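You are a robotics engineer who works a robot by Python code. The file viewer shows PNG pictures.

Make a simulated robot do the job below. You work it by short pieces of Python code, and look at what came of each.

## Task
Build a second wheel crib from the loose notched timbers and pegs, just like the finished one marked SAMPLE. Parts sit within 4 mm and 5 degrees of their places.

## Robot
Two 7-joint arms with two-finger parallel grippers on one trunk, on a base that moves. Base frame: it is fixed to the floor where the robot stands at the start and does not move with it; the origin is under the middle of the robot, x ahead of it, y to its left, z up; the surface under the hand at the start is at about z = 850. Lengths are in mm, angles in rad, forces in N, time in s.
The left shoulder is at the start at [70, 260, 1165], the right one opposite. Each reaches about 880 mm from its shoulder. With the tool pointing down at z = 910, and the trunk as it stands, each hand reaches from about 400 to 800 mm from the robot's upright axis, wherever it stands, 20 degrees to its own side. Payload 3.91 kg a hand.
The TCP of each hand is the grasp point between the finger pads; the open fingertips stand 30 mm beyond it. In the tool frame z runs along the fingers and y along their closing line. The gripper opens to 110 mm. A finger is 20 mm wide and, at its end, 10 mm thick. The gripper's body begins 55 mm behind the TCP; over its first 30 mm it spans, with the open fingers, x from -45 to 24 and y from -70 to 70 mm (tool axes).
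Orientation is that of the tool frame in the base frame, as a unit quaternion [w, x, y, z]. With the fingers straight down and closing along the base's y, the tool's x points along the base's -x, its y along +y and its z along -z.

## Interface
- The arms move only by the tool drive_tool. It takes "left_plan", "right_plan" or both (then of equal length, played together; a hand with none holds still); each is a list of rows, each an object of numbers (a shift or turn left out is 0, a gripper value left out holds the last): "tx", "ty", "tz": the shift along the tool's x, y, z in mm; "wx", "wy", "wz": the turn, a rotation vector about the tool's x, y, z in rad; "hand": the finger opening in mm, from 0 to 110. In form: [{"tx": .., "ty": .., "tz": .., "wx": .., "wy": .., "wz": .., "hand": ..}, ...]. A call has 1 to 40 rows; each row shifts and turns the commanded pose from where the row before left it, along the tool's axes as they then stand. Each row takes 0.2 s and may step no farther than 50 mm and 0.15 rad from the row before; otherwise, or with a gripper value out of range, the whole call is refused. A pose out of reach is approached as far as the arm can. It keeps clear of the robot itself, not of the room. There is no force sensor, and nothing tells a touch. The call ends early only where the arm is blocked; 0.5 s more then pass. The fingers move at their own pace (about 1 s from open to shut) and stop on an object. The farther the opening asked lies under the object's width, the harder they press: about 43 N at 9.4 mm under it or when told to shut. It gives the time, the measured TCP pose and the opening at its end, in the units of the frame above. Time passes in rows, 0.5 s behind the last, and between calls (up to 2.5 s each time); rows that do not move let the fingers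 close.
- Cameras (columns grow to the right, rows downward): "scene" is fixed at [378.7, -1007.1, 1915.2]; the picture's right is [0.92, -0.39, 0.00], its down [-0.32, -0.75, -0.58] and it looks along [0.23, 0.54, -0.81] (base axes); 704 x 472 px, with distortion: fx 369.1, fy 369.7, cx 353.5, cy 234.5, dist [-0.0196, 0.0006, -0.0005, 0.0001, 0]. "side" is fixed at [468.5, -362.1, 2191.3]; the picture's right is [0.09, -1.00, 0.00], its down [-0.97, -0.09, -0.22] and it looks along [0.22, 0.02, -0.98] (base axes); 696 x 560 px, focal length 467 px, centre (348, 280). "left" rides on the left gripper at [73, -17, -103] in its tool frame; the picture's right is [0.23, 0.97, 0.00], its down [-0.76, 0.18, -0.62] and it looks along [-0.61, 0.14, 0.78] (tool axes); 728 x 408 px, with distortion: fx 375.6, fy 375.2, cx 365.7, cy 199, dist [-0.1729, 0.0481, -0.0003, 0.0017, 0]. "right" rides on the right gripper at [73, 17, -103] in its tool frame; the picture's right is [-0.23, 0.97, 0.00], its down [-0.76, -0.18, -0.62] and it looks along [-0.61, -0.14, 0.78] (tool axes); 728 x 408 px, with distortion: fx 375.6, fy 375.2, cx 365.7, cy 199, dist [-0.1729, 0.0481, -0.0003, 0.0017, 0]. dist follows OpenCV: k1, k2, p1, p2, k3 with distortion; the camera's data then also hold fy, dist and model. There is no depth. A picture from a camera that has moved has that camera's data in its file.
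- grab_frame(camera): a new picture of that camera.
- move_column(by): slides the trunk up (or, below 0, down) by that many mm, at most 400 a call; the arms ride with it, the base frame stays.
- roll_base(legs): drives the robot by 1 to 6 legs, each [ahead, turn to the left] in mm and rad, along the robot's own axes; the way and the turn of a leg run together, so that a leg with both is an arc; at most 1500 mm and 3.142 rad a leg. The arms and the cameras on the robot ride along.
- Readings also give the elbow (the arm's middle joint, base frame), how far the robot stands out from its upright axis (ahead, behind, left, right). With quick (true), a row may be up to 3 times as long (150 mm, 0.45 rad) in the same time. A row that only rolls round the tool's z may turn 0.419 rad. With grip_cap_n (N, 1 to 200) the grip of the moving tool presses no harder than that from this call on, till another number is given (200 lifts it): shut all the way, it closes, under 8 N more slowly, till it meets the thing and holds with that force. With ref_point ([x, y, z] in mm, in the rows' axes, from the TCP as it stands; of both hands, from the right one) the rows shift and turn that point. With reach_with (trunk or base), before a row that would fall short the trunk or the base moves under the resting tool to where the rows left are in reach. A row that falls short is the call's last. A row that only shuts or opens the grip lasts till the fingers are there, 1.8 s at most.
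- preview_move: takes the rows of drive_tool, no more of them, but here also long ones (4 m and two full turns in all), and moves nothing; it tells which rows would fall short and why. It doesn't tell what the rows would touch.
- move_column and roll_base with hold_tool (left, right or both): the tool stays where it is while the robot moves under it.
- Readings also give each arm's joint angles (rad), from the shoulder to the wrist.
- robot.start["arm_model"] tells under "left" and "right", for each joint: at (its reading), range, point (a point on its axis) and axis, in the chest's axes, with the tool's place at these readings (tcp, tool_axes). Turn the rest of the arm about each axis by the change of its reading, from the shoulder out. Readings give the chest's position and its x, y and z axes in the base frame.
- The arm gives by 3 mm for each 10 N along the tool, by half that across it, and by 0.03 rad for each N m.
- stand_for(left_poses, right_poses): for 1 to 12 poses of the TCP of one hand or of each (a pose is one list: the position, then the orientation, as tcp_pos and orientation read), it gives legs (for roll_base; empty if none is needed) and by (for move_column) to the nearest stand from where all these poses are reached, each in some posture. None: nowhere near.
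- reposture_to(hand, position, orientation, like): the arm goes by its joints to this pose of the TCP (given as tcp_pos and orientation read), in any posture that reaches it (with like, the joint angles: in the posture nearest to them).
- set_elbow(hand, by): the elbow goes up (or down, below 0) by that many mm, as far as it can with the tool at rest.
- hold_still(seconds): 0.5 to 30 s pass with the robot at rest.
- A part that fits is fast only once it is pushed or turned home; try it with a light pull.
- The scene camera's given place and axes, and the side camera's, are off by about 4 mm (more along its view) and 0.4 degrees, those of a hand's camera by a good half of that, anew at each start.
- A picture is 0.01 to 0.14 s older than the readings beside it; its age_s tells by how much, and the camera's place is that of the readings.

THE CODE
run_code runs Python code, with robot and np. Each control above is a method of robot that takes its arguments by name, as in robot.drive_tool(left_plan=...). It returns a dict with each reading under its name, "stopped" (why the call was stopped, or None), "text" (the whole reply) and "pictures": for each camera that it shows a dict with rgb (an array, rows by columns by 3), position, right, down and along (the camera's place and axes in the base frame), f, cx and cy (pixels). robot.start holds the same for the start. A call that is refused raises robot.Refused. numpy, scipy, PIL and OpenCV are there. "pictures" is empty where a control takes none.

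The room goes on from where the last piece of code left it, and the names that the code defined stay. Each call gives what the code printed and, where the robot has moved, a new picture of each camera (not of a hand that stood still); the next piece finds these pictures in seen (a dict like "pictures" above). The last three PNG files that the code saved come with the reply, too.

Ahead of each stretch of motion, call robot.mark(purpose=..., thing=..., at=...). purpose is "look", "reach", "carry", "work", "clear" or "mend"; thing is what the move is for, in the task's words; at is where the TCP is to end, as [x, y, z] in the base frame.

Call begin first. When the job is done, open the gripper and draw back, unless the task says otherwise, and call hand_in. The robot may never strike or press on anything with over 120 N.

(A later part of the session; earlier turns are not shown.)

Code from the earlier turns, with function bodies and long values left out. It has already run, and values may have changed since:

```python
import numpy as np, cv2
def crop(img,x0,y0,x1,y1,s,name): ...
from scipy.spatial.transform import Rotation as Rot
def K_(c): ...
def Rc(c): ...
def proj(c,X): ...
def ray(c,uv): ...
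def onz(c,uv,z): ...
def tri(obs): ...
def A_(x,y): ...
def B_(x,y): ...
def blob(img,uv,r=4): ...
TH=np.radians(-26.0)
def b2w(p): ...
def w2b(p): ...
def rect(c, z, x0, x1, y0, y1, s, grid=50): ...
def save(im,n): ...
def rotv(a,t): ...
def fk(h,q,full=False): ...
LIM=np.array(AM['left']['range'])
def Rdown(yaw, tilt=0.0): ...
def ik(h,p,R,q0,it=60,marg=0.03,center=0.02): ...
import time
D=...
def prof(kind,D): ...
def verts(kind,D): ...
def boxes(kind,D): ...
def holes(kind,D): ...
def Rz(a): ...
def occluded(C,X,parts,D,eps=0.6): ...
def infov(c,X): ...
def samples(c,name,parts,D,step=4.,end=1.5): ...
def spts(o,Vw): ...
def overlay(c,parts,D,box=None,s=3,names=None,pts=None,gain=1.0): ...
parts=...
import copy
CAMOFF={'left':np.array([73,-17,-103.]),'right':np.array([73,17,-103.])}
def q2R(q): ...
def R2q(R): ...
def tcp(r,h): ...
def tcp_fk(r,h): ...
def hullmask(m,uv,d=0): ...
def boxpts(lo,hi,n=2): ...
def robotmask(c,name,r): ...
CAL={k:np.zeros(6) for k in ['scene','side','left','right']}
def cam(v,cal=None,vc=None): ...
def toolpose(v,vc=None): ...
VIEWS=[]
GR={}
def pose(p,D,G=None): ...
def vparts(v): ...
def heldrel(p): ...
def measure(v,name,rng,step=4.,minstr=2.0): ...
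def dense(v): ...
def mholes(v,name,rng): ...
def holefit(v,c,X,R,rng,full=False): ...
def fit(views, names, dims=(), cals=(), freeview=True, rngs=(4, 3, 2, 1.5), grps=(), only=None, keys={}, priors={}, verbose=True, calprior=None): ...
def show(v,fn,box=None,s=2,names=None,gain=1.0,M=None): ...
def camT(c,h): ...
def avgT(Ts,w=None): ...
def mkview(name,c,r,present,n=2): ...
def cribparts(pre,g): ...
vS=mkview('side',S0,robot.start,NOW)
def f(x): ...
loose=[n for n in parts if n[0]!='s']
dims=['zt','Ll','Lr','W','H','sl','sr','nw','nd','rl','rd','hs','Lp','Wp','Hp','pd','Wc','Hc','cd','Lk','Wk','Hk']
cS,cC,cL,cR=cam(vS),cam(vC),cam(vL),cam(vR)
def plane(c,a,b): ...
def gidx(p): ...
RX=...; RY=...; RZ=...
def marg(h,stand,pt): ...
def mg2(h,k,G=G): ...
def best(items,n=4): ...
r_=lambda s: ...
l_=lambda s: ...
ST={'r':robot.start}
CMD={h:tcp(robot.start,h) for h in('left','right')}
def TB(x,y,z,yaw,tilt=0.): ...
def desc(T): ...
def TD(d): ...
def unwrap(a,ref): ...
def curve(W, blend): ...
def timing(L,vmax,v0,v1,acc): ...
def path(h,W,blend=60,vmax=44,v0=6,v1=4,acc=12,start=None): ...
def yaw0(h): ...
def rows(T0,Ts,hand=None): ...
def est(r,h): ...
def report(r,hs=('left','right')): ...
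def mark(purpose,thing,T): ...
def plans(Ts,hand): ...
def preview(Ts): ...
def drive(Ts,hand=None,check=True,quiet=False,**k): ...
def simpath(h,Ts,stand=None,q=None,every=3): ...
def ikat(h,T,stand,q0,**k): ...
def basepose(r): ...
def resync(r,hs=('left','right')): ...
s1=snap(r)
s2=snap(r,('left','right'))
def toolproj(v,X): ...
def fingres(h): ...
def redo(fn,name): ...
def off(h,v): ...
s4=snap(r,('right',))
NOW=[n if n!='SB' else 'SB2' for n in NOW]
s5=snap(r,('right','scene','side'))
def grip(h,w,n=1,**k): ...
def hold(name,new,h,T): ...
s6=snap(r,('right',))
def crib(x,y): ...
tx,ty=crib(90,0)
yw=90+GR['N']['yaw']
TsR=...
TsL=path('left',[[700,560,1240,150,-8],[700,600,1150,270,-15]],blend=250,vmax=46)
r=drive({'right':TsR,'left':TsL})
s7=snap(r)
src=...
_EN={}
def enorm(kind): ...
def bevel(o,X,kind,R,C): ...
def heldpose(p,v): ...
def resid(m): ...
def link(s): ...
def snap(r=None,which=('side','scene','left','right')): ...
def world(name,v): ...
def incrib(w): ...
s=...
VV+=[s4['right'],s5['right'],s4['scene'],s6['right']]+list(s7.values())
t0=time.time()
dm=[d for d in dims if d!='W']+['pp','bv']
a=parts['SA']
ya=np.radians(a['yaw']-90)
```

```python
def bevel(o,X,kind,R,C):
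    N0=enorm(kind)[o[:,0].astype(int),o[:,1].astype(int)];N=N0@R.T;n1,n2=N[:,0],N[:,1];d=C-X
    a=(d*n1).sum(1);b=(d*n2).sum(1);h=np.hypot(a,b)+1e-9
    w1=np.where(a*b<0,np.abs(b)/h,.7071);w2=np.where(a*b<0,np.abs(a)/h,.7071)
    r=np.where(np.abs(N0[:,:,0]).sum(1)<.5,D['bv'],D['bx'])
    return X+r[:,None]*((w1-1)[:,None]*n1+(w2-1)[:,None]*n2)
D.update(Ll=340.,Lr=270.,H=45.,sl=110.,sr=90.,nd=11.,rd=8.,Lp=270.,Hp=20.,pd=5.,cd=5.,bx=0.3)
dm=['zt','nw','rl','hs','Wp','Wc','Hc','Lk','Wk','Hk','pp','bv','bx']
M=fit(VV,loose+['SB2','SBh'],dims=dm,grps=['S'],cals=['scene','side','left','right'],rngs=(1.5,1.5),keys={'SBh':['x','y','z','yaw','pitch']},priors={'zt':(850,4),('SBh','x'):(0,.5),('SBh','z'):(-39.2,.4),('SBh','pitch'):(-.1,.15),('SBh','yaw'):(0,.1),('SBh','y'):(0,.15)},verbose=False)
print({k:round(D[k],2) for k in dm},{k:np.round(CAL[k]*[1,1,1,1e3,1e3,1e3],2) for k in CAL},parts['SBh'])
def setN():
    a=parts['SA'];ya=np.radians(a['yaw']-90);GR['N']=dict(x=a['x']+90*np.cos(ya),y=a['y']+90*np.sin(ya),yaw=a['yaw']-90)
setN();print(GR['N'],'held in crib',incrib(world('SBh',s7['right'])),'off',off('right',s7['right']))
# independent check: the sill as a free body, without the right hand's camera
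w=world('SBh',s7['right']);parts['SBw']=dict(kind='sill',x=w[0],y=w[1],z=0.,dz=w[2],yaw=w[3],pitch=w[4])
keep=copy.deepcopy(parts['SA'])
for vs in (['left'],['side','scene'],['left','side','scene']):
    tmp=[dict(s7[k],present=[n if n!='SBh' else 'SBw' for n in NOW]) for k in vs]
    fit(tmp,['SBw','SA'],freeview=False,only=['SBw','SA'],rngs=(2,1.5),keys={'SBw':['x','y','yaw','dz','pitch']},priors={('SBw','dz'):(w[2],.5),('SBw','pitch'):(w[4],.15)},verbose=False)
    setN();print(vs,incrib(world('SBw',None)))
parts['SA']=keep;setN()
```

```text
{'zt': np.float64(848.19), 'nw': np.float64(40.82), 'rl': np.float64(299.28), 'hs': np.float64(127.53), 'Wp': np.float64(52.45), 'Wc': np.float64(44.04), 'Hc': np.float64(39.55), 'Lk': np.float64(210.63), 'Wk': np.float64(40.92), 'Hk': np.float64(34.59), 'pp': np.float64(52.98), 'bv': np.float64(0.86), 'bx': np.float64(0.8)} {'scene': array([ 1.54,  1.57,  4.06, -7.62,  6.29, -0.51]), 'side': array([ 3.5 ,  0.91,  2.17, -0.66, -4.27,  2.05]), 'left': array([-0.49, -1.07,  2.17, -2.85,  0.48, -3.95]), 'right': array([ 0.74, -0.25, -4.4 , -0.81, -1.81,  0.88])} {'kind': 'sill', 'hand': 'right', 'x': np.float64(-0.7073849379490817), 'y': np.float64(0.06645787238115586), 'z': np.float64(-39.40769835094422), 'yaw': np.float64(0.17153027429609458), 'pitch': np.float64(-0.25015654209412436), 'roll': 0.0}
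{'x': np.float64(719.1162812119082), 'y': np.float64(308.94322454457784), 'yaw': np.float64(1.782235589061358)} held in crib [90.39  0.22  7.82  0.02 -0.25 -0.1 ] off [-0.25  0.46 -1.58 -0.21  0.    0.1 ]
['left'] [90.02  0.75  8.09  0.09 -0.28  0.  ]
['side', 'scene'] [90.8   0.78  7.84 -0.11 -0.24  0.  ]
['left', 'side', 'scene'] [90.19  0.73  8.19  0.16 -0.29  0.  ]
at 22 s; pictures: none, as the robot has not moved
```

```python
def rel(h,dx=0,dy=0,dz=0,dyaw=0,dtilt=0,droll=0,d=None):
    # shift in crib axes
    d=(desc(CMD[h]) if d is None else np.array(d,float)).copy();a=np.radians(GR['N']['yaw'])
    return d+[dx*np.cos(a)-dy*np.sin(a),dx*np.sin(a)+dy*np.cos(a),dz,dyaw,dtilt,droll]
Ts=[TD(rel('right',-.3,-.5,-4.5,-.04,.2)),TD(rel('right',-.3,-.5,-8.3,-.04,.25))]
mark('carry','second sill timber',Ts[-1])
r=drive({'right':Ts})
s8=snap(r)
s8['left']['vc0']=np.zeros(6)
w=world('SBh',s8['right']);parts['SBp']=dict(kind='sill',x=w[0],y=w[1],z='0',yaw=w[3])
M=fit([s8['left'],s8['right']],[],rngs=(3,2,1.5));print(incrib(world('SBh',s8['right'])),off('right',s8['right']))
for vs in (['left'],['side','scene'],['left','side','scene','right']):
    tmp=[dict(s8[k],present=[n if n!='SBh' else 'SBp' for n in NOW]) for k in vs]
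    fit(tmp,['SBp','SA'],freeview=False,only=['SBp','SA'],rngs=(2,1.5),verbose=False)
    setN();print(vs,incrib(world('SBp',None)))
parts['SA']=copy.deepcopy(keep);setN()
```

```text
t 23.3 stopped None base [374.3 130.3] 12.48 chest z 1350.9
right cmd [809.4  311.55 888.7   91.8    0.25  -0.  ] gap 40.0 q [ 1.33 -0.3  -2.01  1.09 -1.14 -0.04  1.62]
   read [ 0.06  2.03 -0.4  -0.04 -0.35  0.06] fk [-0.56  0.45  0.57  0.03 -0.21  0.04]
v 24: 0.51(0.17) -0.01(0.12) 0.18(0.15) -0.80(0.42) 0.69(0.39) 0.56(0.28)
v 25: -0.26(0.11) -1.10(0.10) -1.05(0.07) -0.54(0.69) -0.84(0.70) -1.64(0.59)
resid [(24, 'left', 659, 0.3), (25, 'right', 226, 0.2)]
[89.85 -0.24  0.22 -0.02 -0.29 -0.13] [-0.51  0.45 -0.88 -0.2  -0.29  0.13]
['left'] [89.89 -0.65  0.    0.03 -0.    0.  ]
['side', 'scene'] [90.71  0.61  0.   -0.19 -0.    0.  ]
['left', 'side', 'scene', 'right'] [90.81 -0.88  0.    0.09 -0.    0.  ]
at 23 s; pictures: scene, right, side
```

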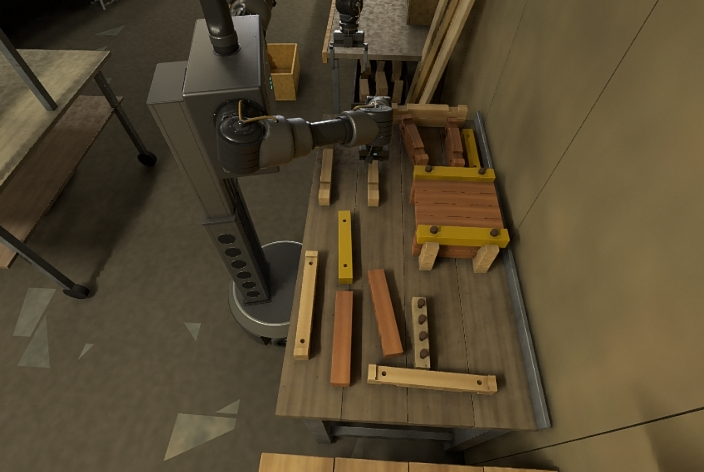

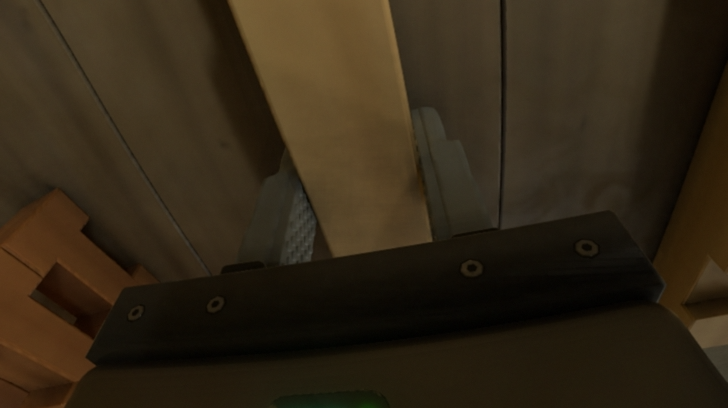

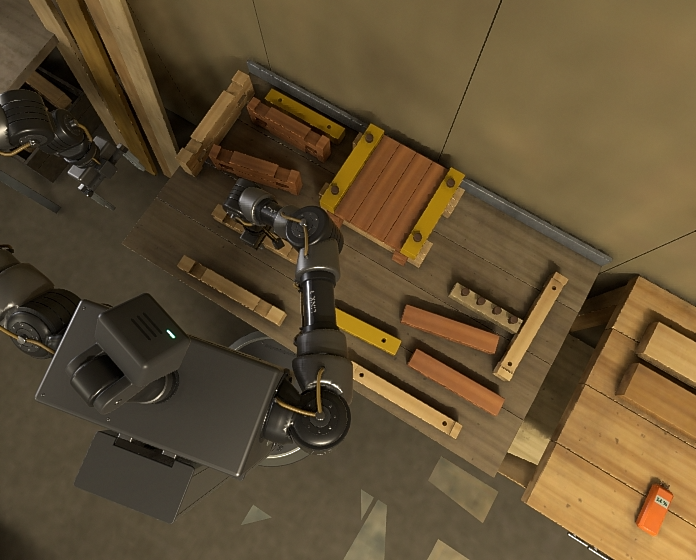

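```python
def release(name,new,w=None):
    NOW[NOW.index(name)]=new
mark('clear','second sill timber',TB(790,150,1070,88))
r=grip('right',58)
release('SBh','SBp')
c=desc(CMD['right'])
Ts=path('right',[[c[0],c[1]-5,1000,c[3]],[790,150,1070,88]],blend=(60,80))
r=drive({'right':Ts})
s9=snap(r)
for vs in (['left'],['right'],['side'],['scene'],['left','side','scene','right']):
    tmp=[s9[k] for k in vs]
    parts['SA']=copy.deepcopy(keep)
    fit([s9['left'],s9['right']],[],only=[n for n in NOW if n!='SBp'],rngs=(3,2),verbose=False)
    fit(tmp,['SBp','SA'],rngs=(2,1.5),verbose=False)
    setN();print(vs,incrib(world('SBp',None)),GR['N'],s9['right']['vc'][:3])
show(s9['right'],'a.png',(0,0,728,340));show(s9['left'],'b.png',(200,0,560,270),4)
```

```text
t 24.3 stopped None base [374.3 130.3] 12.48 chest z 1349.4
right cmd [809.4  311.55 888.7   91.8    0.25  -0.  ] gap 57.7 q [ 1.33 -0.31 -2.01  1.08 -1.15 -0.03  1.62]
   read [ 0.1   2.16 -0.2  -0.04 -0.09  0.03] fk [-1.63  2.38 -0.21 -0.03 -0.04  0.03]
t 26.7 stopped None base [374.3 130.3] 12.48 chest z 1349.0
right cmd [ 790.  150. 1070.   88.    0.    0.] gap 57.7 q [ 1.78  0.15 -1.9   2.07 -1.21  0.04  2.14]
   read [ 0.26 -0.99  0.7   0.26  0.02  0.26] fk [-1.83  0.21 -0.75  0.22 -0.11  0.1 ]
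['left'] [89.76  0.38  0.    0.2  -0.    0.  ] {'x': np.float64(719.1658638940785), 'y': np.float64(308.49457751655706), 'yaw': np.float64(1.6929535352256408)} [ 0.09 -1.05 -0.23]
['right'] [89.96 -0.26  0.   -0.04 -0.    0.  ] {'x': np.float64(719.2500237884973), 'y': np.float64(309.54857578263795), 'yaw': np.float64(1.7257548793694042)} [ 0.42 -0.9  -0.13]
['side'] [89.97 -0.01  0.    0.1  -0.    0.  ] {'x': np.float64(719.2492558203097), 'y': np.float64(309.1325872486132), 'yaw': np.float64(1.788660705781254)} [ 0.07 -1.08 -0.22]
['scene'] [89.45  0.63  0.   -0.08 -0.    0.  ] {'x': np.float64(719.9293204698342), 'y': np.float64(309.35929700912106), 'yaw': np.float64(1.6460909263666537)} [ 0.05 -1.08 -0.24]
['left', 'side', 'scene', 'right'] [89.5   0.15  0.    0.13 -0.    0.  ] {'x': np.float64(719.3742550757138), 'y': np.float64(308.8980945647381), 'yaw': np.float64(1.697366139845201)} [ 0.21 -0.99 -0.23]
at 27 s; pictures: scene, right, side, a.png, b.png
```

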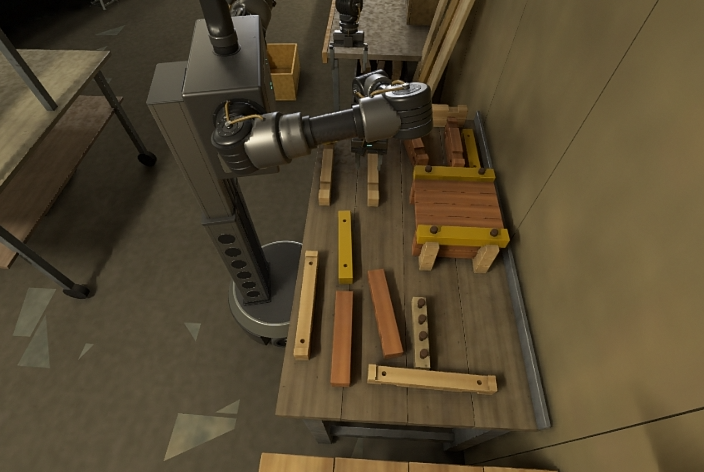

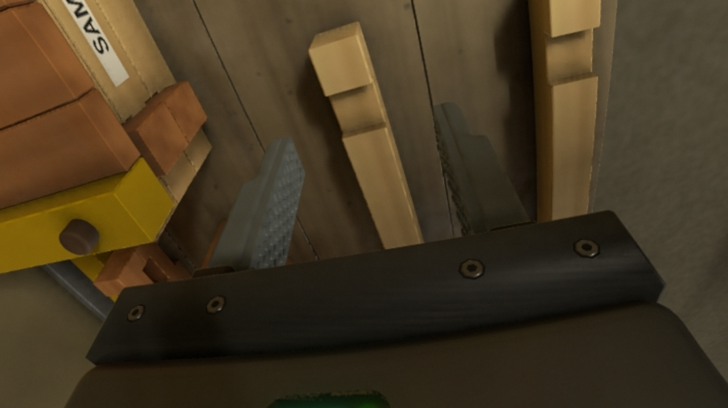

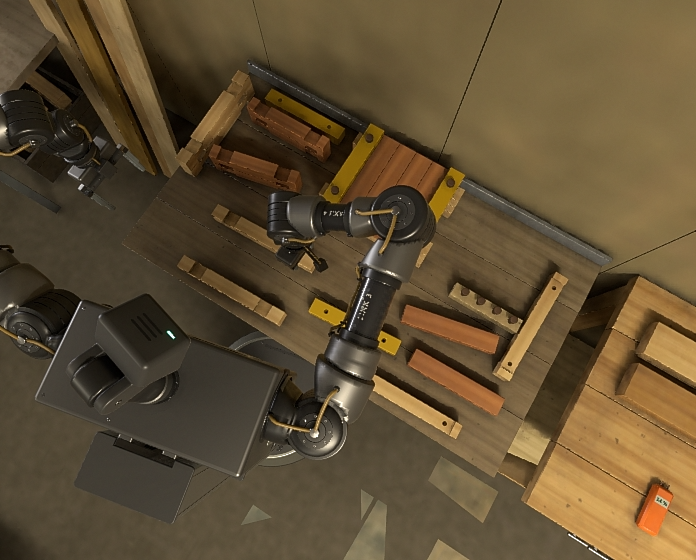

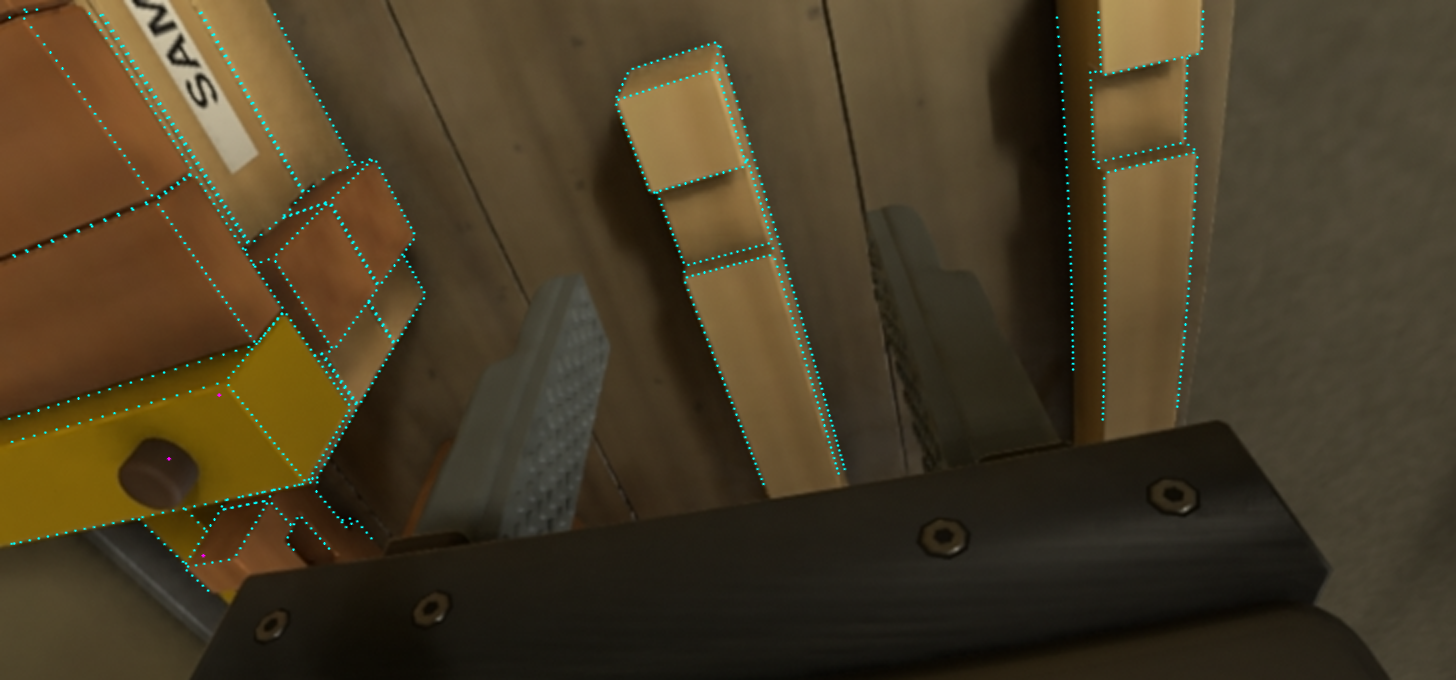

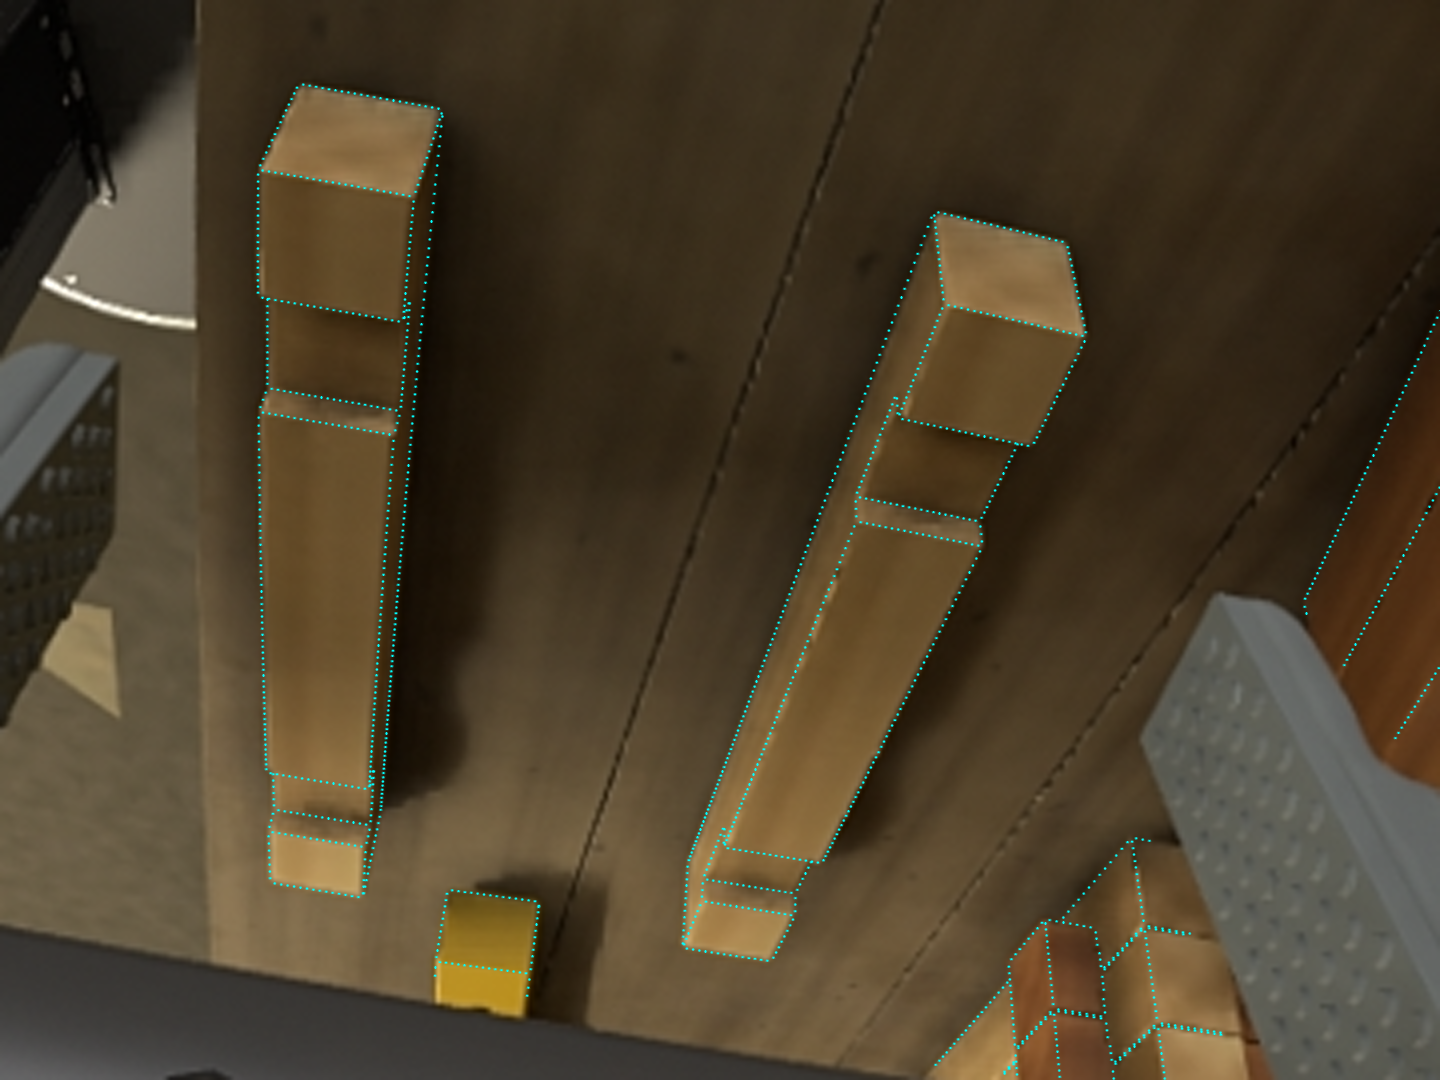

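```python
parts['SA']=copy.deepcopy(keep)
M=fit([s9[k] for k in s9]+[vS,s1['left'],s2['left']],['SBp','SA'],rngs=(1.5,),verbose=False);setN();print(GR['N'],incrib(world('SBp',None)))
# cleaner reach table by exact search: best joint margin for the left arm, tool down
from scipy.optimize import minimize
def bestmarg(x,y,z,n=181):
    # W: wrist(j6) relative to the shoulder; sweep azimuth and j6, solve j4,j5
    W=np.array([x-70,y-260,z+190.])
    ph,j6=np.meshgrid(np.linspace(-np.pi,np.pi,n),np.linspace(-1.0,1.9,n//2));ph=ph.ravel();j6=j6.ravel()
    R5=RZ(ph)@RY(j6);P5=W-R5@[0,0,-77.5];L2=(P5**2).sum(1)
    a=np.hypot(31,378.4);b=np.hypot(31,232.1);cs=(L2-a*a-b*b)/(2*a*b);ok=np.abs(cs)<1
    j4=np.arccos(np.clip(cs,-1,1))+np.arctan2(31,378.4)+np.arctan2(31,232.1)
    u=RY(j4)@[31,0,-378.4]+[-31,0,-232.1]   # j5 point from the shoulder, in the forearm's frame
    v=np.einsum('nji,nj->ni',R5,P5)
    ok&=np.abs(v[:,0]-u[:,0])<6
    j5=-(np.arctan2(v[:,1],-v[:,2])-np.arctan2(u[:,1],-u[:,2]));j5=(j5+np.pi)%(2*np.pi)-np.pi
    R3=R5@RX(-j5)@RY(j4)
    j2=np.arcsin(np.clip(-R3[:,1,2],-1,1));j1=-np.arctan2(R3[:,0,2],R3[:,2,2]);j3=np.arctan2(R3[:,1,0],R3[:,1,1])
    Q=np.c_[j1,j2,j3,j4,j5,j6];mg=np.minimum(np.minimum(Q-LIM[:6,0],LIM[:6,1]-Q).min(1),j4-.3);mg[~ok]=-1;i=mg.argmax()
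    return mg[i],Q[i],-ph[i]
def bm(h,st,p):
    a=np.radians(st[2]);d0=p[0]-st[0];d1=p[1]-st[1];x=d0*np.cos(a)+d1*np.sin(a);y=-d0*np.sin(a)+d1*np.cos(a)
    return bestmarg(x,y if h=='left' else -y,p[2]-st[3])
for cz in (1349,1310,1280,1250):
    print(cz,[np.round(bm('right',(374,130,12.5,cz),(997,-474,z))[0],2) for z in (886,1010)])
pp_=dict(R1=(971,444,888),R1h=(971,444,1050),R2=(1134,432,888),R2h=(1134,432,1030),L=(1035,635,888),Lh=(1035,635,1050),rr=(722,199,910),rrh=(722,199,1030),rl=(716,419,910),rlh=(716,419,1030),ln=(629,306,934),lnh=(629,306,1010),Y2=(1208,427,885))
for st in [(320,500,-35),(310,540,-45),(320,520,-45),(300,540,-50),(305,510,-55),(330,480,-40)]:
    for cz in (1230,1290,1350,1410):
        print(st,cz,' '.join('%s %.2f'%(k,bm('left',st+(cz,),p)[0]) for k,p in pp_.items()))
```

```text
{'x': np.float64(719.1312750317207), 'y': np.float64(308.97436522850705), 'yaw': np.float64(1.760223985410903)} [89.64 -0.06  0.    0.08 -0.    0.  ]
1349 [np.float64(0.04), np.float64(0.32)]
1310 [np.float64(0.1), np.float64(0.35)]
1280 [np.float64(0.25), np.float64(0.37)]
1250 [np.float64(0.29), np.float64(0.37)]
(320, 500, -35) 1230 R1 0.38 R1h 0.27 R2 -0.21 R2h -0.15 L 0.41 Lh 0.46 rr 0.31 rrh 0.33 rl 0.12 rlh 0.15 ln 0.39 lnh 0.36 Y2 -1.00
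(320, 500, -35) 1290 R1 0.44 R1h 0.34 R2 -0.44 R2h -0.13 L 0.44 Lh 0.46 rr 0.29 rrh 0.31 rl 0.32 rlh 0.18 ln 0.37 lnh 0.39 Y2 -1.00
(320, 500, -35) 1350 R1 0.48 R1h 0.37 R2 -1.00 R2h -0.19 L 0.50 Lh 0.43 rr 0.29 rrh 0.31 rl 0.39 rlh 0.12 ln 0.34 lnh 0.36 Y2 -1.00
(320, 500, -35) 1410 R1 0.53 R1h 0.40 R2 -1.00 R2h -0.35 L 0.57 Lh 0.43 rr 0.26 rrh 0.29 rl 0.43 rlh 0.32 ln 0.35 lnh 0.36 Y2 -1.00
(310, 540, -45) 1230 R1 0.39 R1h 0.26 R2 0.03 R2h 0.09 L 0.44 Lh 0.52 rr 0.42 rrh 0.42 rl 0.19 rlh 0.11 ln 0.41 lnh 0.36 Y2 -1.00
(310, 540, -45) 1290 R1 0.44 R1h 0.30 R2 -0.13 R2h 0.12 L 0.44 Lh 0.51 rr 0.42 rrh 0.43 rl 0.29 rlh 0.13 ln 0.45 lnh 0.39 Y2 -1.00
(310, 540, -45) 1350 R1 0.49 R1h 0.34 R2 -1.00 R2h 0.05 L 0.53 Lh 0.48 rr 0.40 rrh 0.42 rl 0.40 rlh 0.19 ln 0.41 lnh 0.43 Y2 -1.00
(310, 540, -45) 1410 R1 0.55 R1h 0.38 R2 -1.00 R2h -0.07 L 0.61 Lh 0.45 rr 0.37 rrh 0.42 rl 0.45 rlh 0.29 ln 0.41 lnh 0.43 Y2 -1.00
(320, 520, -45) 1230 R1 0.38 R1h 0.25 R2 0.27 R2h 0.27 L 0.46 Lh 0.55 rr 0.44 rrh 0.45 rl 0.13 rlh 0.03 ln 0.34 lnh 0.28 Y2 -1.00
(320, 520, -45) 1290 R1 0.43 R1h 0.29 R2 0.04 R2h 0.30 L 0.44 Lh 0.50 rr 0.44 rrh 0.43 rl 0.19 rlh 0.06 ln 0.41 lnh 0.32 Y2 -1.00
(320, 520, -45) 1350 R1 0.48 R1h 0.33 R2 -0.13 R2h 0.30 L 0.54 Lh 0.47 rr 0.43 rrh 0.44 rl 0.36 rlh 0.13 ln 0.40 lnh 0.39 Y2 -1.00
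(320, 520, -45) 1410 R1 0.56 R1h 0.39 R2 -1.00 R2h 0.19 L 0.62 Lh 0.46 rr 0.43 rrh 0.44 rl 0.45 rlh 0.19 ln 0.42 lnh 0.42 Y2 -1.00
(300, 540, -50) 1230 R1 0.36 R1h 0.34 R2 0.15 R2h 0.25 L 0.46 Lh 0.58 rr 0.42 rrh 0.42 rl 0.14 rlh 0.04 ln 0.34 lnh 0.27 Y2 -1.00
(300, 540, -50) 1290 R1 0.42 R1h 0.35 R2 0.03 R2h 0.27 L 0.43 Lh 0.53 rr 0.43 rrh 0.43 rl 0.22 rlh 0.07 ln 0.41 lnh 0.31 Y2 -1.00
(300, 540, -50) 1350 R1 0.50 R1h 0.36 R2 -0.24 R2h 0.20 L 0.55 Lh 0.49 rr 0.44 rrh 0.42 rl 0.39 rlh 0.14 ln 0.41 lnh 0.40 Y2 -1.00
(300, 540, -50) 1410 R1 0.58 R1h 0.36 R2 -1.00 R2h 0.08 L 0.67 Lh 0.46 rr 0.47 rrh 0.43 rl 0.46 rlh 0.22 ln 0.42 lnh 0.42 Y2 -1.00
(305, 510, -55) 1230 R1 0.44 R1h 0.46 R2 0.36 R2h 0.40 L 0.49 Lh 0.65 rr 0.42 rrh 0.42 rl -0.01 rlh -0.12 ln 0.16 lnh 0.11 Y2 -0.47
(305, 510, -55) 1290 R1 0.44 R1h 0.46 R2 0.39 R2h 0.39 L 0.43 Lh 0.60 rr 0.42 rrh 0.42 rl 0.10 rlh -0.09 ln 0.22 lnh 0.15 Y2 -1.00
(305, 510, -55) 1350 R1 0.52 R1h 0.44 R2 0.21 R2h 0.37 L 0.61 Lh 0.55 rr 0.45 rrh 0.42 rl 0.23 rlh -0.01 ln 0.36 lnh -0.18 Y2 -1.00
(305, 510, -55) 1410 R1 0.62 R1h 0.45 R2 -0.09 R2h 0.37 L 0.75 Lh 0.48 rr 0.47 rrh 0.42 rl 0.41 rlh 0.10 ln 0.41 lnh 0.33 Y2 -1.00
(330, 480, -40) 1230 R1 0.35 R1h 0.23 R2 0.32 R2h 0.27 L 0.46 Lh 0.52 rr 0.42 rrh 0.44 rl 0.08 rlh -0.02 ln 0.25 lnh -0.03 Y2 -1.00
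(330, 480, -40) 1290 R1 0.41 R1h 0.28 R2 0.16 R2h 0.31 L 0.43 Lh 0.51 rr 0.41 rrh 0.44 rl 0.20 rlh 0.01 ln 0.34 lnh 0.24 Y2 -1.00
(330, 480, -40) 1350 R1 0.50 R1h 0.31 R2 -0.05 R2h 0.30 L 0.53 Lh 0.45 rr 0.40 rrh 0.42 rl 0.31 rlh 0.08 ln 0.41 lnh 0.32 Y2 -1.00
(330, 480, -40) 1410 R1 0.55 R1h 0.39 R2 -1.00 R2h 0.25 L 0.63 Lh 0.45 rr 0.40 rrh 0.41 rl 0.43 rlh 0.20 ln 0.40 lnh 0.40 Y2 -1.00
at 27 s; pictures: none, as the robot has not moved
```

```python
def along(p,s): a=np.radians(p['yaw']);return np.array([p['x']+s*np.cos(a),p['y']+s*np.sin(a)])
p=parts['B2'];gx,gy=along(p,14.5)
TsR=path('right',[[gx,gy,1100,p['yaw']]],vmax=46)
TsL=path('left',[[700,600,1250,-90,0]],vmax=20)
mark('reach','top timber with peg holes',TB(gx,gy,1000,0))
r=drive({'right':TsR,'left':TsL},hand={'right':{3:54}})
def column(by):
    r=robot.move_column(by=float(by))
    for h in CMD: CMD[h]=(CMD[h][0]+[0,0,by],CMD[h][1])
    report(r);return r
r=column(-95)
s10=snap(r)
M=fit([s10['right'],s10['side'],s10['scene']],['B2'],rngs=(4,2,1.5));print('off',off('right',s10['right']))
show(s10['right'],'a.png',(0,0,728,340))
```

```text
t 31.6 stopped None base [374.3 130.3] 12.48 chest z 1346.6
right cmd [ 997.77 -474.3  1100.     -2.33    0.      0.  ] gap 53.6 q [ 1.83  1.   -2.28  0.65 -1.37  0.48  1.48]
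   read [-0.31  2.07 -1.2   0.09 -0.28 -0.31] fk [-1.77  1.19 -2.07 -0.11 -0.21 -0.19]
left cmd [ 700.  600. 1250.  -90.    0.    0.] gap 110.0 q [ 2.51  0.93 -2.29  2.14 -1.37  0.49  0.85]
   read [-0.33  0.27  0.    0.17 -0.29  0.18] fk [-1.81  0.6  -1.54 -0.01 -0.25  0.17]
t 33.4 stopped None base [374.3 130.3] 12.48 chest z 1253.3
left cmd [ 700.  600. 1155.  -90.    0.    0.] gap 110.0 q [ 2.51  0.93 -2.29  2.14 -1.37  0.49  0.85]
   read [ 0.43  0.53  0.1   0.17 -0.29  0.18] fk [ 0.04 -0.01  0.66  0.13 -0.28  0.04]
right cmd [ 997.77 -474.3  1005.     -2.33    0.      0.  ] gap 53.6 q [ 1.84  0.99 -2.32  0.67 -1.35  0.5   1.5 ]
   read [-1.21  1.63 -0.6   0.09 -0.17 -0.28] fk [-0.26  1.36 -0.74 -0.01 -0.13 -0.17]
p B2: x=983.69(0.23) y=-473.49(0.15) yaw=-2.33(0.07)
v 33: -0.36(0.22) -0.61(0.20) -0.33(0.38) -0.07(1.24) 0.57(1.22) -0.43(1.06)
resid [(33, 'right', 184, 0.13), (30, 'side', 797, 0.19), (31, 'scene', 540, 0.23)]
off [-1.47  1.22 -0.73  0.   -0.12 -0.23]
at 33 s; pictures: scene, right, left, side, a.png
```

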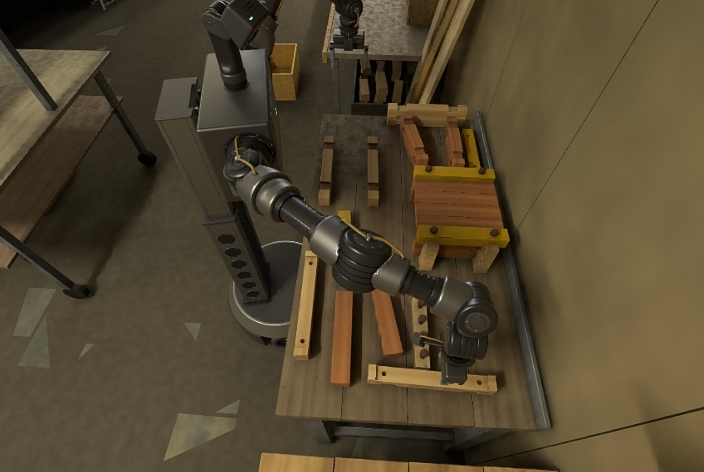

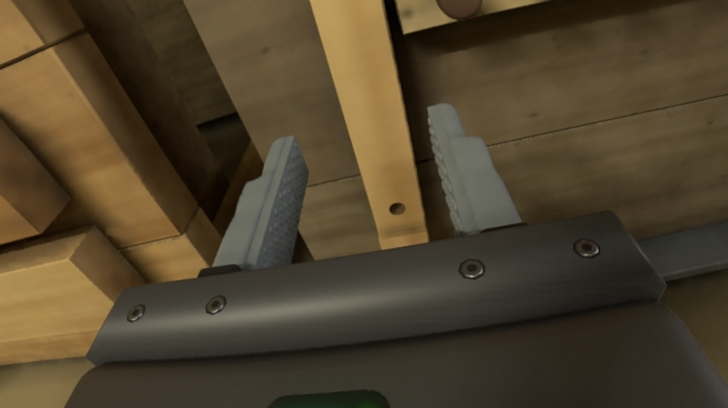

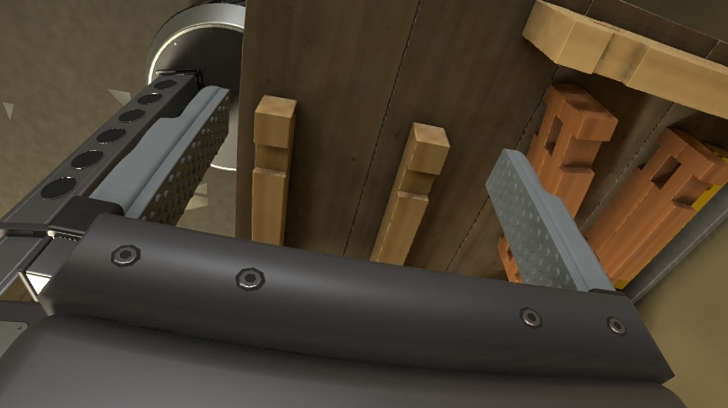

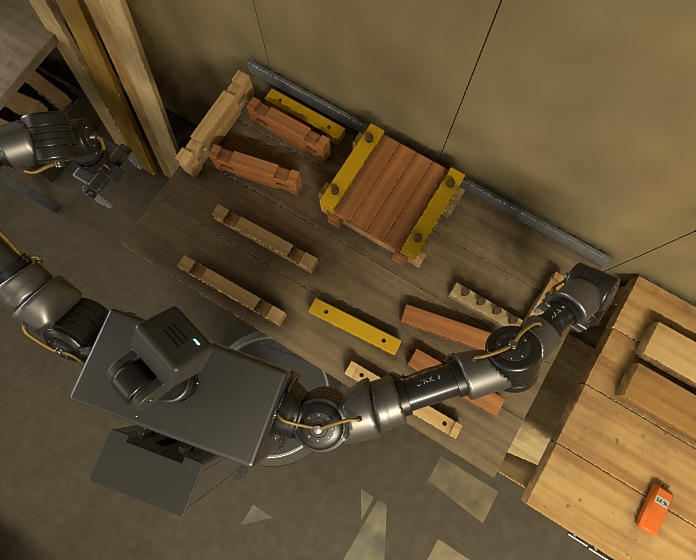

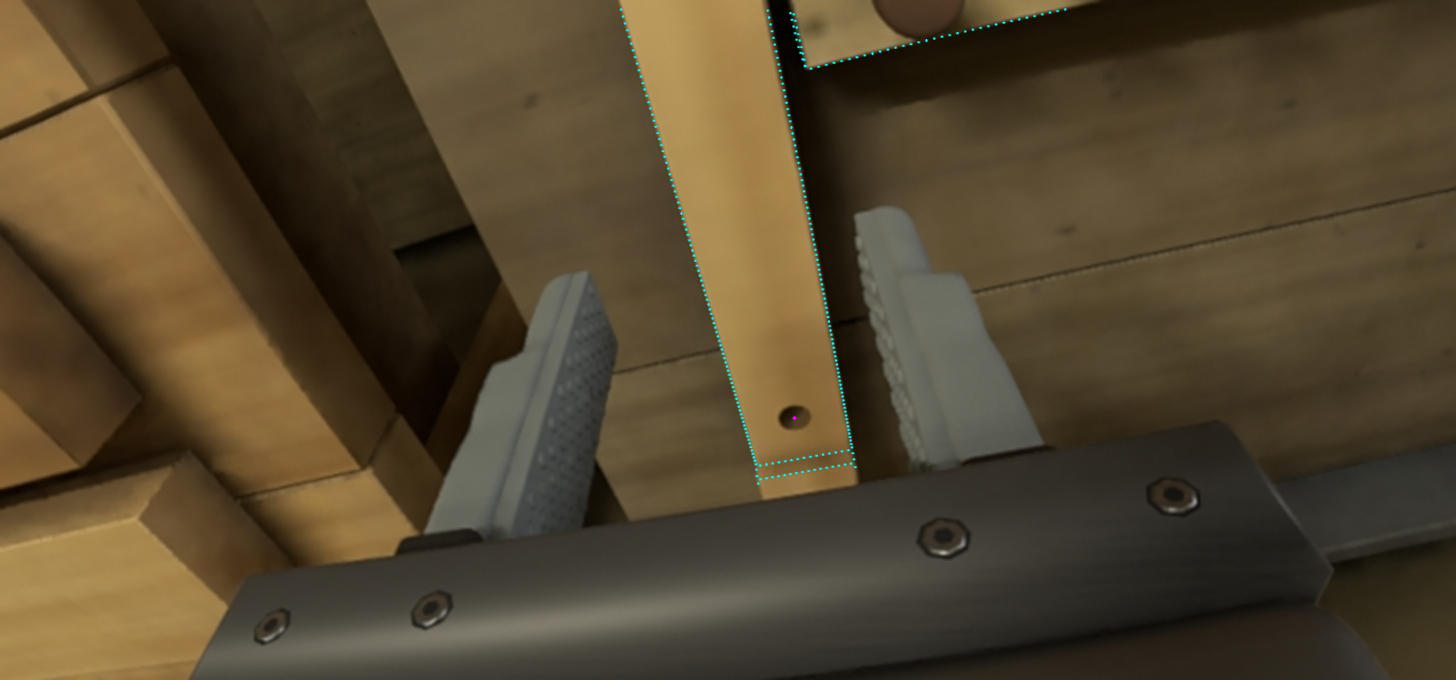

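```python
def quality(M,name):
    r=[np.abs(resid(m)) for m in M if m['name']==name]
    return (round(float(np.median(np.concatenate(r))),2),int(sum(map(len,r)))) if r else (9,0)
def descend(h,name,v,s_off,dz,yaw,thing,vmax=30):
    p=parts[name];o=off(h,v);gx,gy=along(p,s_off);z=w2b(pose(p,D)[1])[2]+dz
    tg=np.array([gx,gy,z,unwrap(yaw,yaw0(h)),0,0])-o*[1,1,1,1,.7,.7];c=desc(CMD[h]);mid=tg.copy();mid[2]=min(tg[2]+60,(c[2]+tg[2])/2+10)
    Ts=path(h,[mid,tg],blend=25,vmax=vmax,acc=9,v1=3);mark('reach',thing,Ts[-1])
    r=drive({h:Ts});s=snap(r,(h,'side','scene'));old=dict(p)
    M=fit(list(s.values()),[name],rngs=(5,3,2,1.5),priors={(name,'x'):(p['x'],.5),(name,'y'):(p['y'],.5)})
    t=desc(toolpose(s[h]));a=np.radians(p['yaw']);d=t[:2]-[p['x'],p['y']]
    al,la=d@[np.cos(a),np.sin(a)],d@[-np.sin(a),np.cos(a)];q=quality(M,name)
    print('moved',round(p['x']-old['x'],2),round(p['y']-old['y'],2),'along',round(al,2),'lateral',round(la,2),'dz',round(t[2]-z,2),'dyaw',round((t[3]-p['yaw']+90)%180-90,2),'quality',q,'off',off(h,s[h]))
    return s,(abs(la)<2.5 and abs(al-s_off)<3 and q[0]<.6 and q[1]>60)
def take(h,name,new,s,thing,**k):
    mark('reach',thing,CMD[h]);r=grip(h,0,**k);hold(name,new,h,toolpose(s[h]));s2=snap(r,(h,));p=parts[new]
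    s2[h]['vc0']=np.r_[toolpose(s[h])[0]-s2[h]['T'][0],Rot.from_matrix(toolpose(s[h])[1]@s2[h]['T'][1].T).as_rotvec()];s2[h]['vc'][:]=s2[h]['vc0']
    M=fit([s2[h]],[new],keys={new:['y','yaw','z']},priors={(new,'z'):(p['z'],.2),(new,'y'):(0,.15),(new,'yaw'):(0,.08)},rngs=(4,2,1.5));print(quality(M,new))
    return s2
s11,ok=descend('right','B2',s10['right'],15.5,37,parts['B2']['yaw'],'top timber with peg holes')
if ok: s12=take('right','B2','B2h',s11,'top timber with peg holes')
show((s12 if ok else s11)['right'],'a.png',(0,0,728,340))
```

```text
t 35.1 stopped None base [374.3 130.3] 12.48 chest z 1252.1
right cmd [1000.66 -475.34  885.92   -2.34    0.08    0.16] gap 53.6 q [ 1.49  0.94 -2.22  0.55 -1.09  0.56  1.59]
   read [-1.11  1.57 -1.12  0.1  -0.06  0.2 ] fk [-1.5   1.53 -2.19 -0.01 -0.09  0.15]
p B2: x=983.47(0.25) y=-473.54(0.09) yaw=-2.35(0.07)
v 34: -0.11(0.17) 0.04(0.07) -0.12(0.23) -0.63(1.17) 0.26(1.26) -0.44(1.02)
resid [(34, 'right', 165, 0.1), (35, 'side', 786, 0.19), (36, 'scene', 537, 0.23)]
moved -0.22 -0.04 along 15.26 lateral -0.21 dz -0.5 dyaw 0.03 quality (0.1, 144) off [-1.95  0.97 -1.23  0.02 -0.05  0.2 ]
t 36.1 stopped None base [374.3 130.3] 12.48 chest z 1252.1
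right cmd [1000.66 -475.34  885.92   -2.34    0.08    0.16] gap 39.8 q [ 1.49  0.94 -2.22  0.55 -1.09  0.56  1.59]
   read [-1.42  1.75 -0.92  0.1  -0.14  0.06] fk [-1.63  2.04 -2.    0.06 -0.2  -0.01]
held {'kind': 'bearer', 'hand': 'right', 'x': -15.233456658420078, 'y': 0.0, 'z': -36.507336725838194, 'yaw': 0.0, 'pitch': -0.03451553348646788, 'roll': 0.0} was y 0.44 yaw -0.03
p B2h: y=-0.02(0.06) yaw=0.03(0.06) z=-36.52(0.16)
v 37: -0.19(0.29) -0.29(0.11) -0.44(0.53) -1.79(1.17) 2.49(1.27) -1.32(1.10)
resid [(37, 'right', 137, 0.11)]
(0.09, 67)
at 36 s; pictures: scene, right, side, a.png
```

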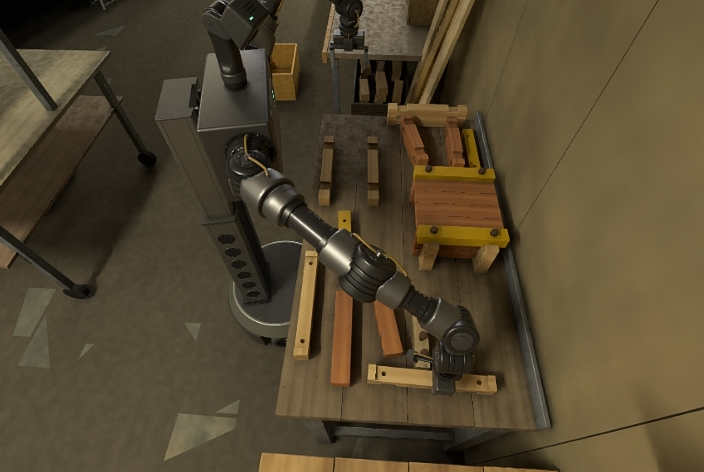

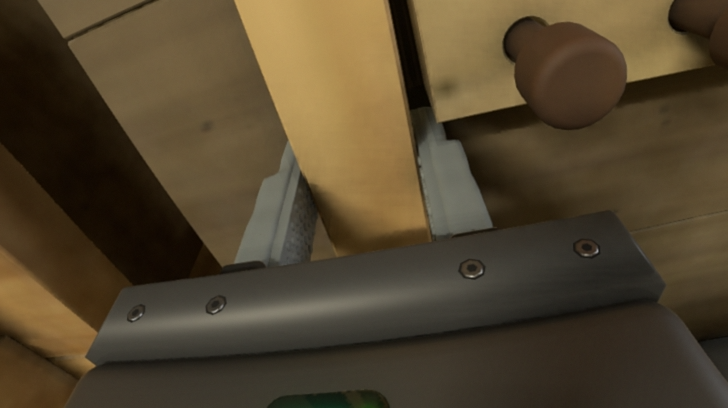

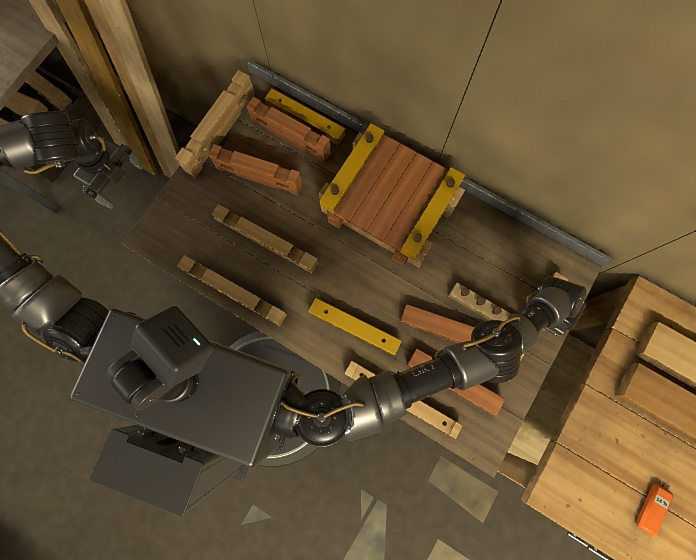

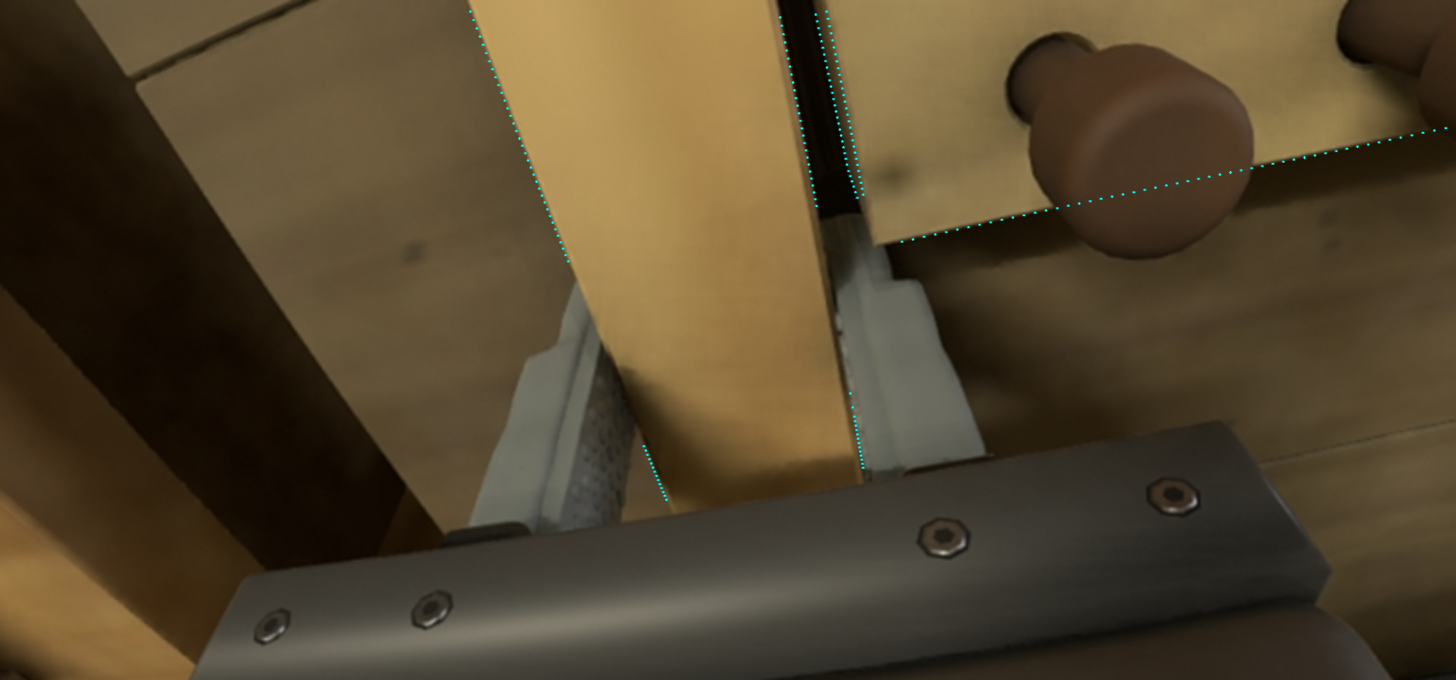

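```python
def stand(r=None):
    r=r or ST['r'];p,h=basepose(r);b=w2b([p[0],p[1],0]);return np.array([b[0],b[1],np.degrees(h-TH),r['chest position'][2]])
def relat(st_from,st_to,d):
    # the pose d (bench) at stand st_from, as it is when the robot stands at st_to
    a=np.radians(st_to[2]-st_from[2]);v=np.array(d[:2])-st_from[:2]
    return [st_to[0]+v[0]*np.cos(a)-v[1]*np.sin(a),st_to[1]+v[0]*np.sin(a)+v[1]*np.cos(a),d[2],d[3]+np.degrees(a)]+list(d[4:])
SB_=np.array([320,520,-45.,1252])
tg=relat(SB_,stand(),[620,10,1110,0]);print(tg)
c=desc(CMD['right'])
Ts=path('right',[[c[0],c[1],1060,c[3]],[980,-280,1110,10],tg],blend=[(70,70),120],vmax=44)
simpath('right',Ts)
mark('carry','top timber with peg holes',Ts[-1])
r=drive({'right':Ts})
def arc(st,L,dh):
    a=np.radians(st[2]);d=np.radians(dh);ch=L if abs(d)<1e-6 else 2*L/d*np.sin(d/2)
    return np.array([st[0]+ch*np.cos(a+d/2),st[1]+ch*np.sin(a+d/2),st[2]+dh,st[3]])
s=stand();print(s);s=arc(s,-150,-102.5);print(s);s=arc(s,-380,0);print(s,arc(s,78.5,45))
print('box',w2b(onz(cC,[(260,100),(297,100)],0)),'cart',w2b(onz(cC,[(76,295),(148,165)],0)))
s13=snap(r)
```

```text
[np.float64(966.5815918881749), np.float64(107.51282996337966), 1110, np.float64(57.31963713580491)]
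0 [ 1.49  0.92 -2.19  0.47 -1.17  0.57  1.51] 0.0 [1000.66 -475.34  897.75   -2.34]
3 [ 1.76  0.95 -2.22  0.52 -1.41  0.48  1.4 ] 0.0 [1000.62 -474.96  999.92   -2.31]
6 [ 2.19  1.01 -2.41  1.14 -1.44  0.41  1.75] 0.0 [ 991.51 -388.82 1082.15    3.13]
9 [ 2.24  0.94 -2.29  1.53 -1.44  0.38  2.02] 0.0 [ 980.68 -260.84 1105.18   13.45]
12 [ 2.18  0.75 -2.18  1.69 -1.35  0.41  2.14] 0.0 [ 974.82 -130.5  1110.     28.26]
15 [ 2.12  0.49 -2.1   1.67 -1.27  0.45  2.14] 0.0 [ 970.3     0.06 1110.     44.2 ]
18 [ 2.08  0.26 -2.07  1.54 -1.23  0.51  2.04] 0.0 [ 966.92   97.67 1110.     56.12]
19 [ 2.08  0.23 -2.07  1.52 -1.22  0.51  2.03] 0.0 [ 966.58  107.51 1110.     57.32]
t 40.6 stopped None base [374.3 130.3] 12.48 chest z 1254.4
right cmd [ 966.58  107.51 1110.     57.32    0.      0.  ] gap 39.8 q [ 2.08  0.23 -2.08  1.52 -1.22  0.51  2.04]
   read [-0.73  1.08  0.   -0.11 -0.09 -0.33] fk [-0.44  0.53 -0.22 -0.06 -0.17 -0.29]
[ 375.22  130.16   12.32 1254.4 ]
[ 273.48  212.34  -90.18 1254.4 ]
[ 274.68  592.34  -90.18 1254.4 ] [ 303.73  521.57  -45.18 1254.4 ]
box [[-144.1  1954.01    0.  ]
 [ 170.9  1971.4     0.  ]] cart [[-836.93   92.21   -0.  ]
 [-809.61 1137.68    0.  ]]
at 41 s; pictures: scene, right, side
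```

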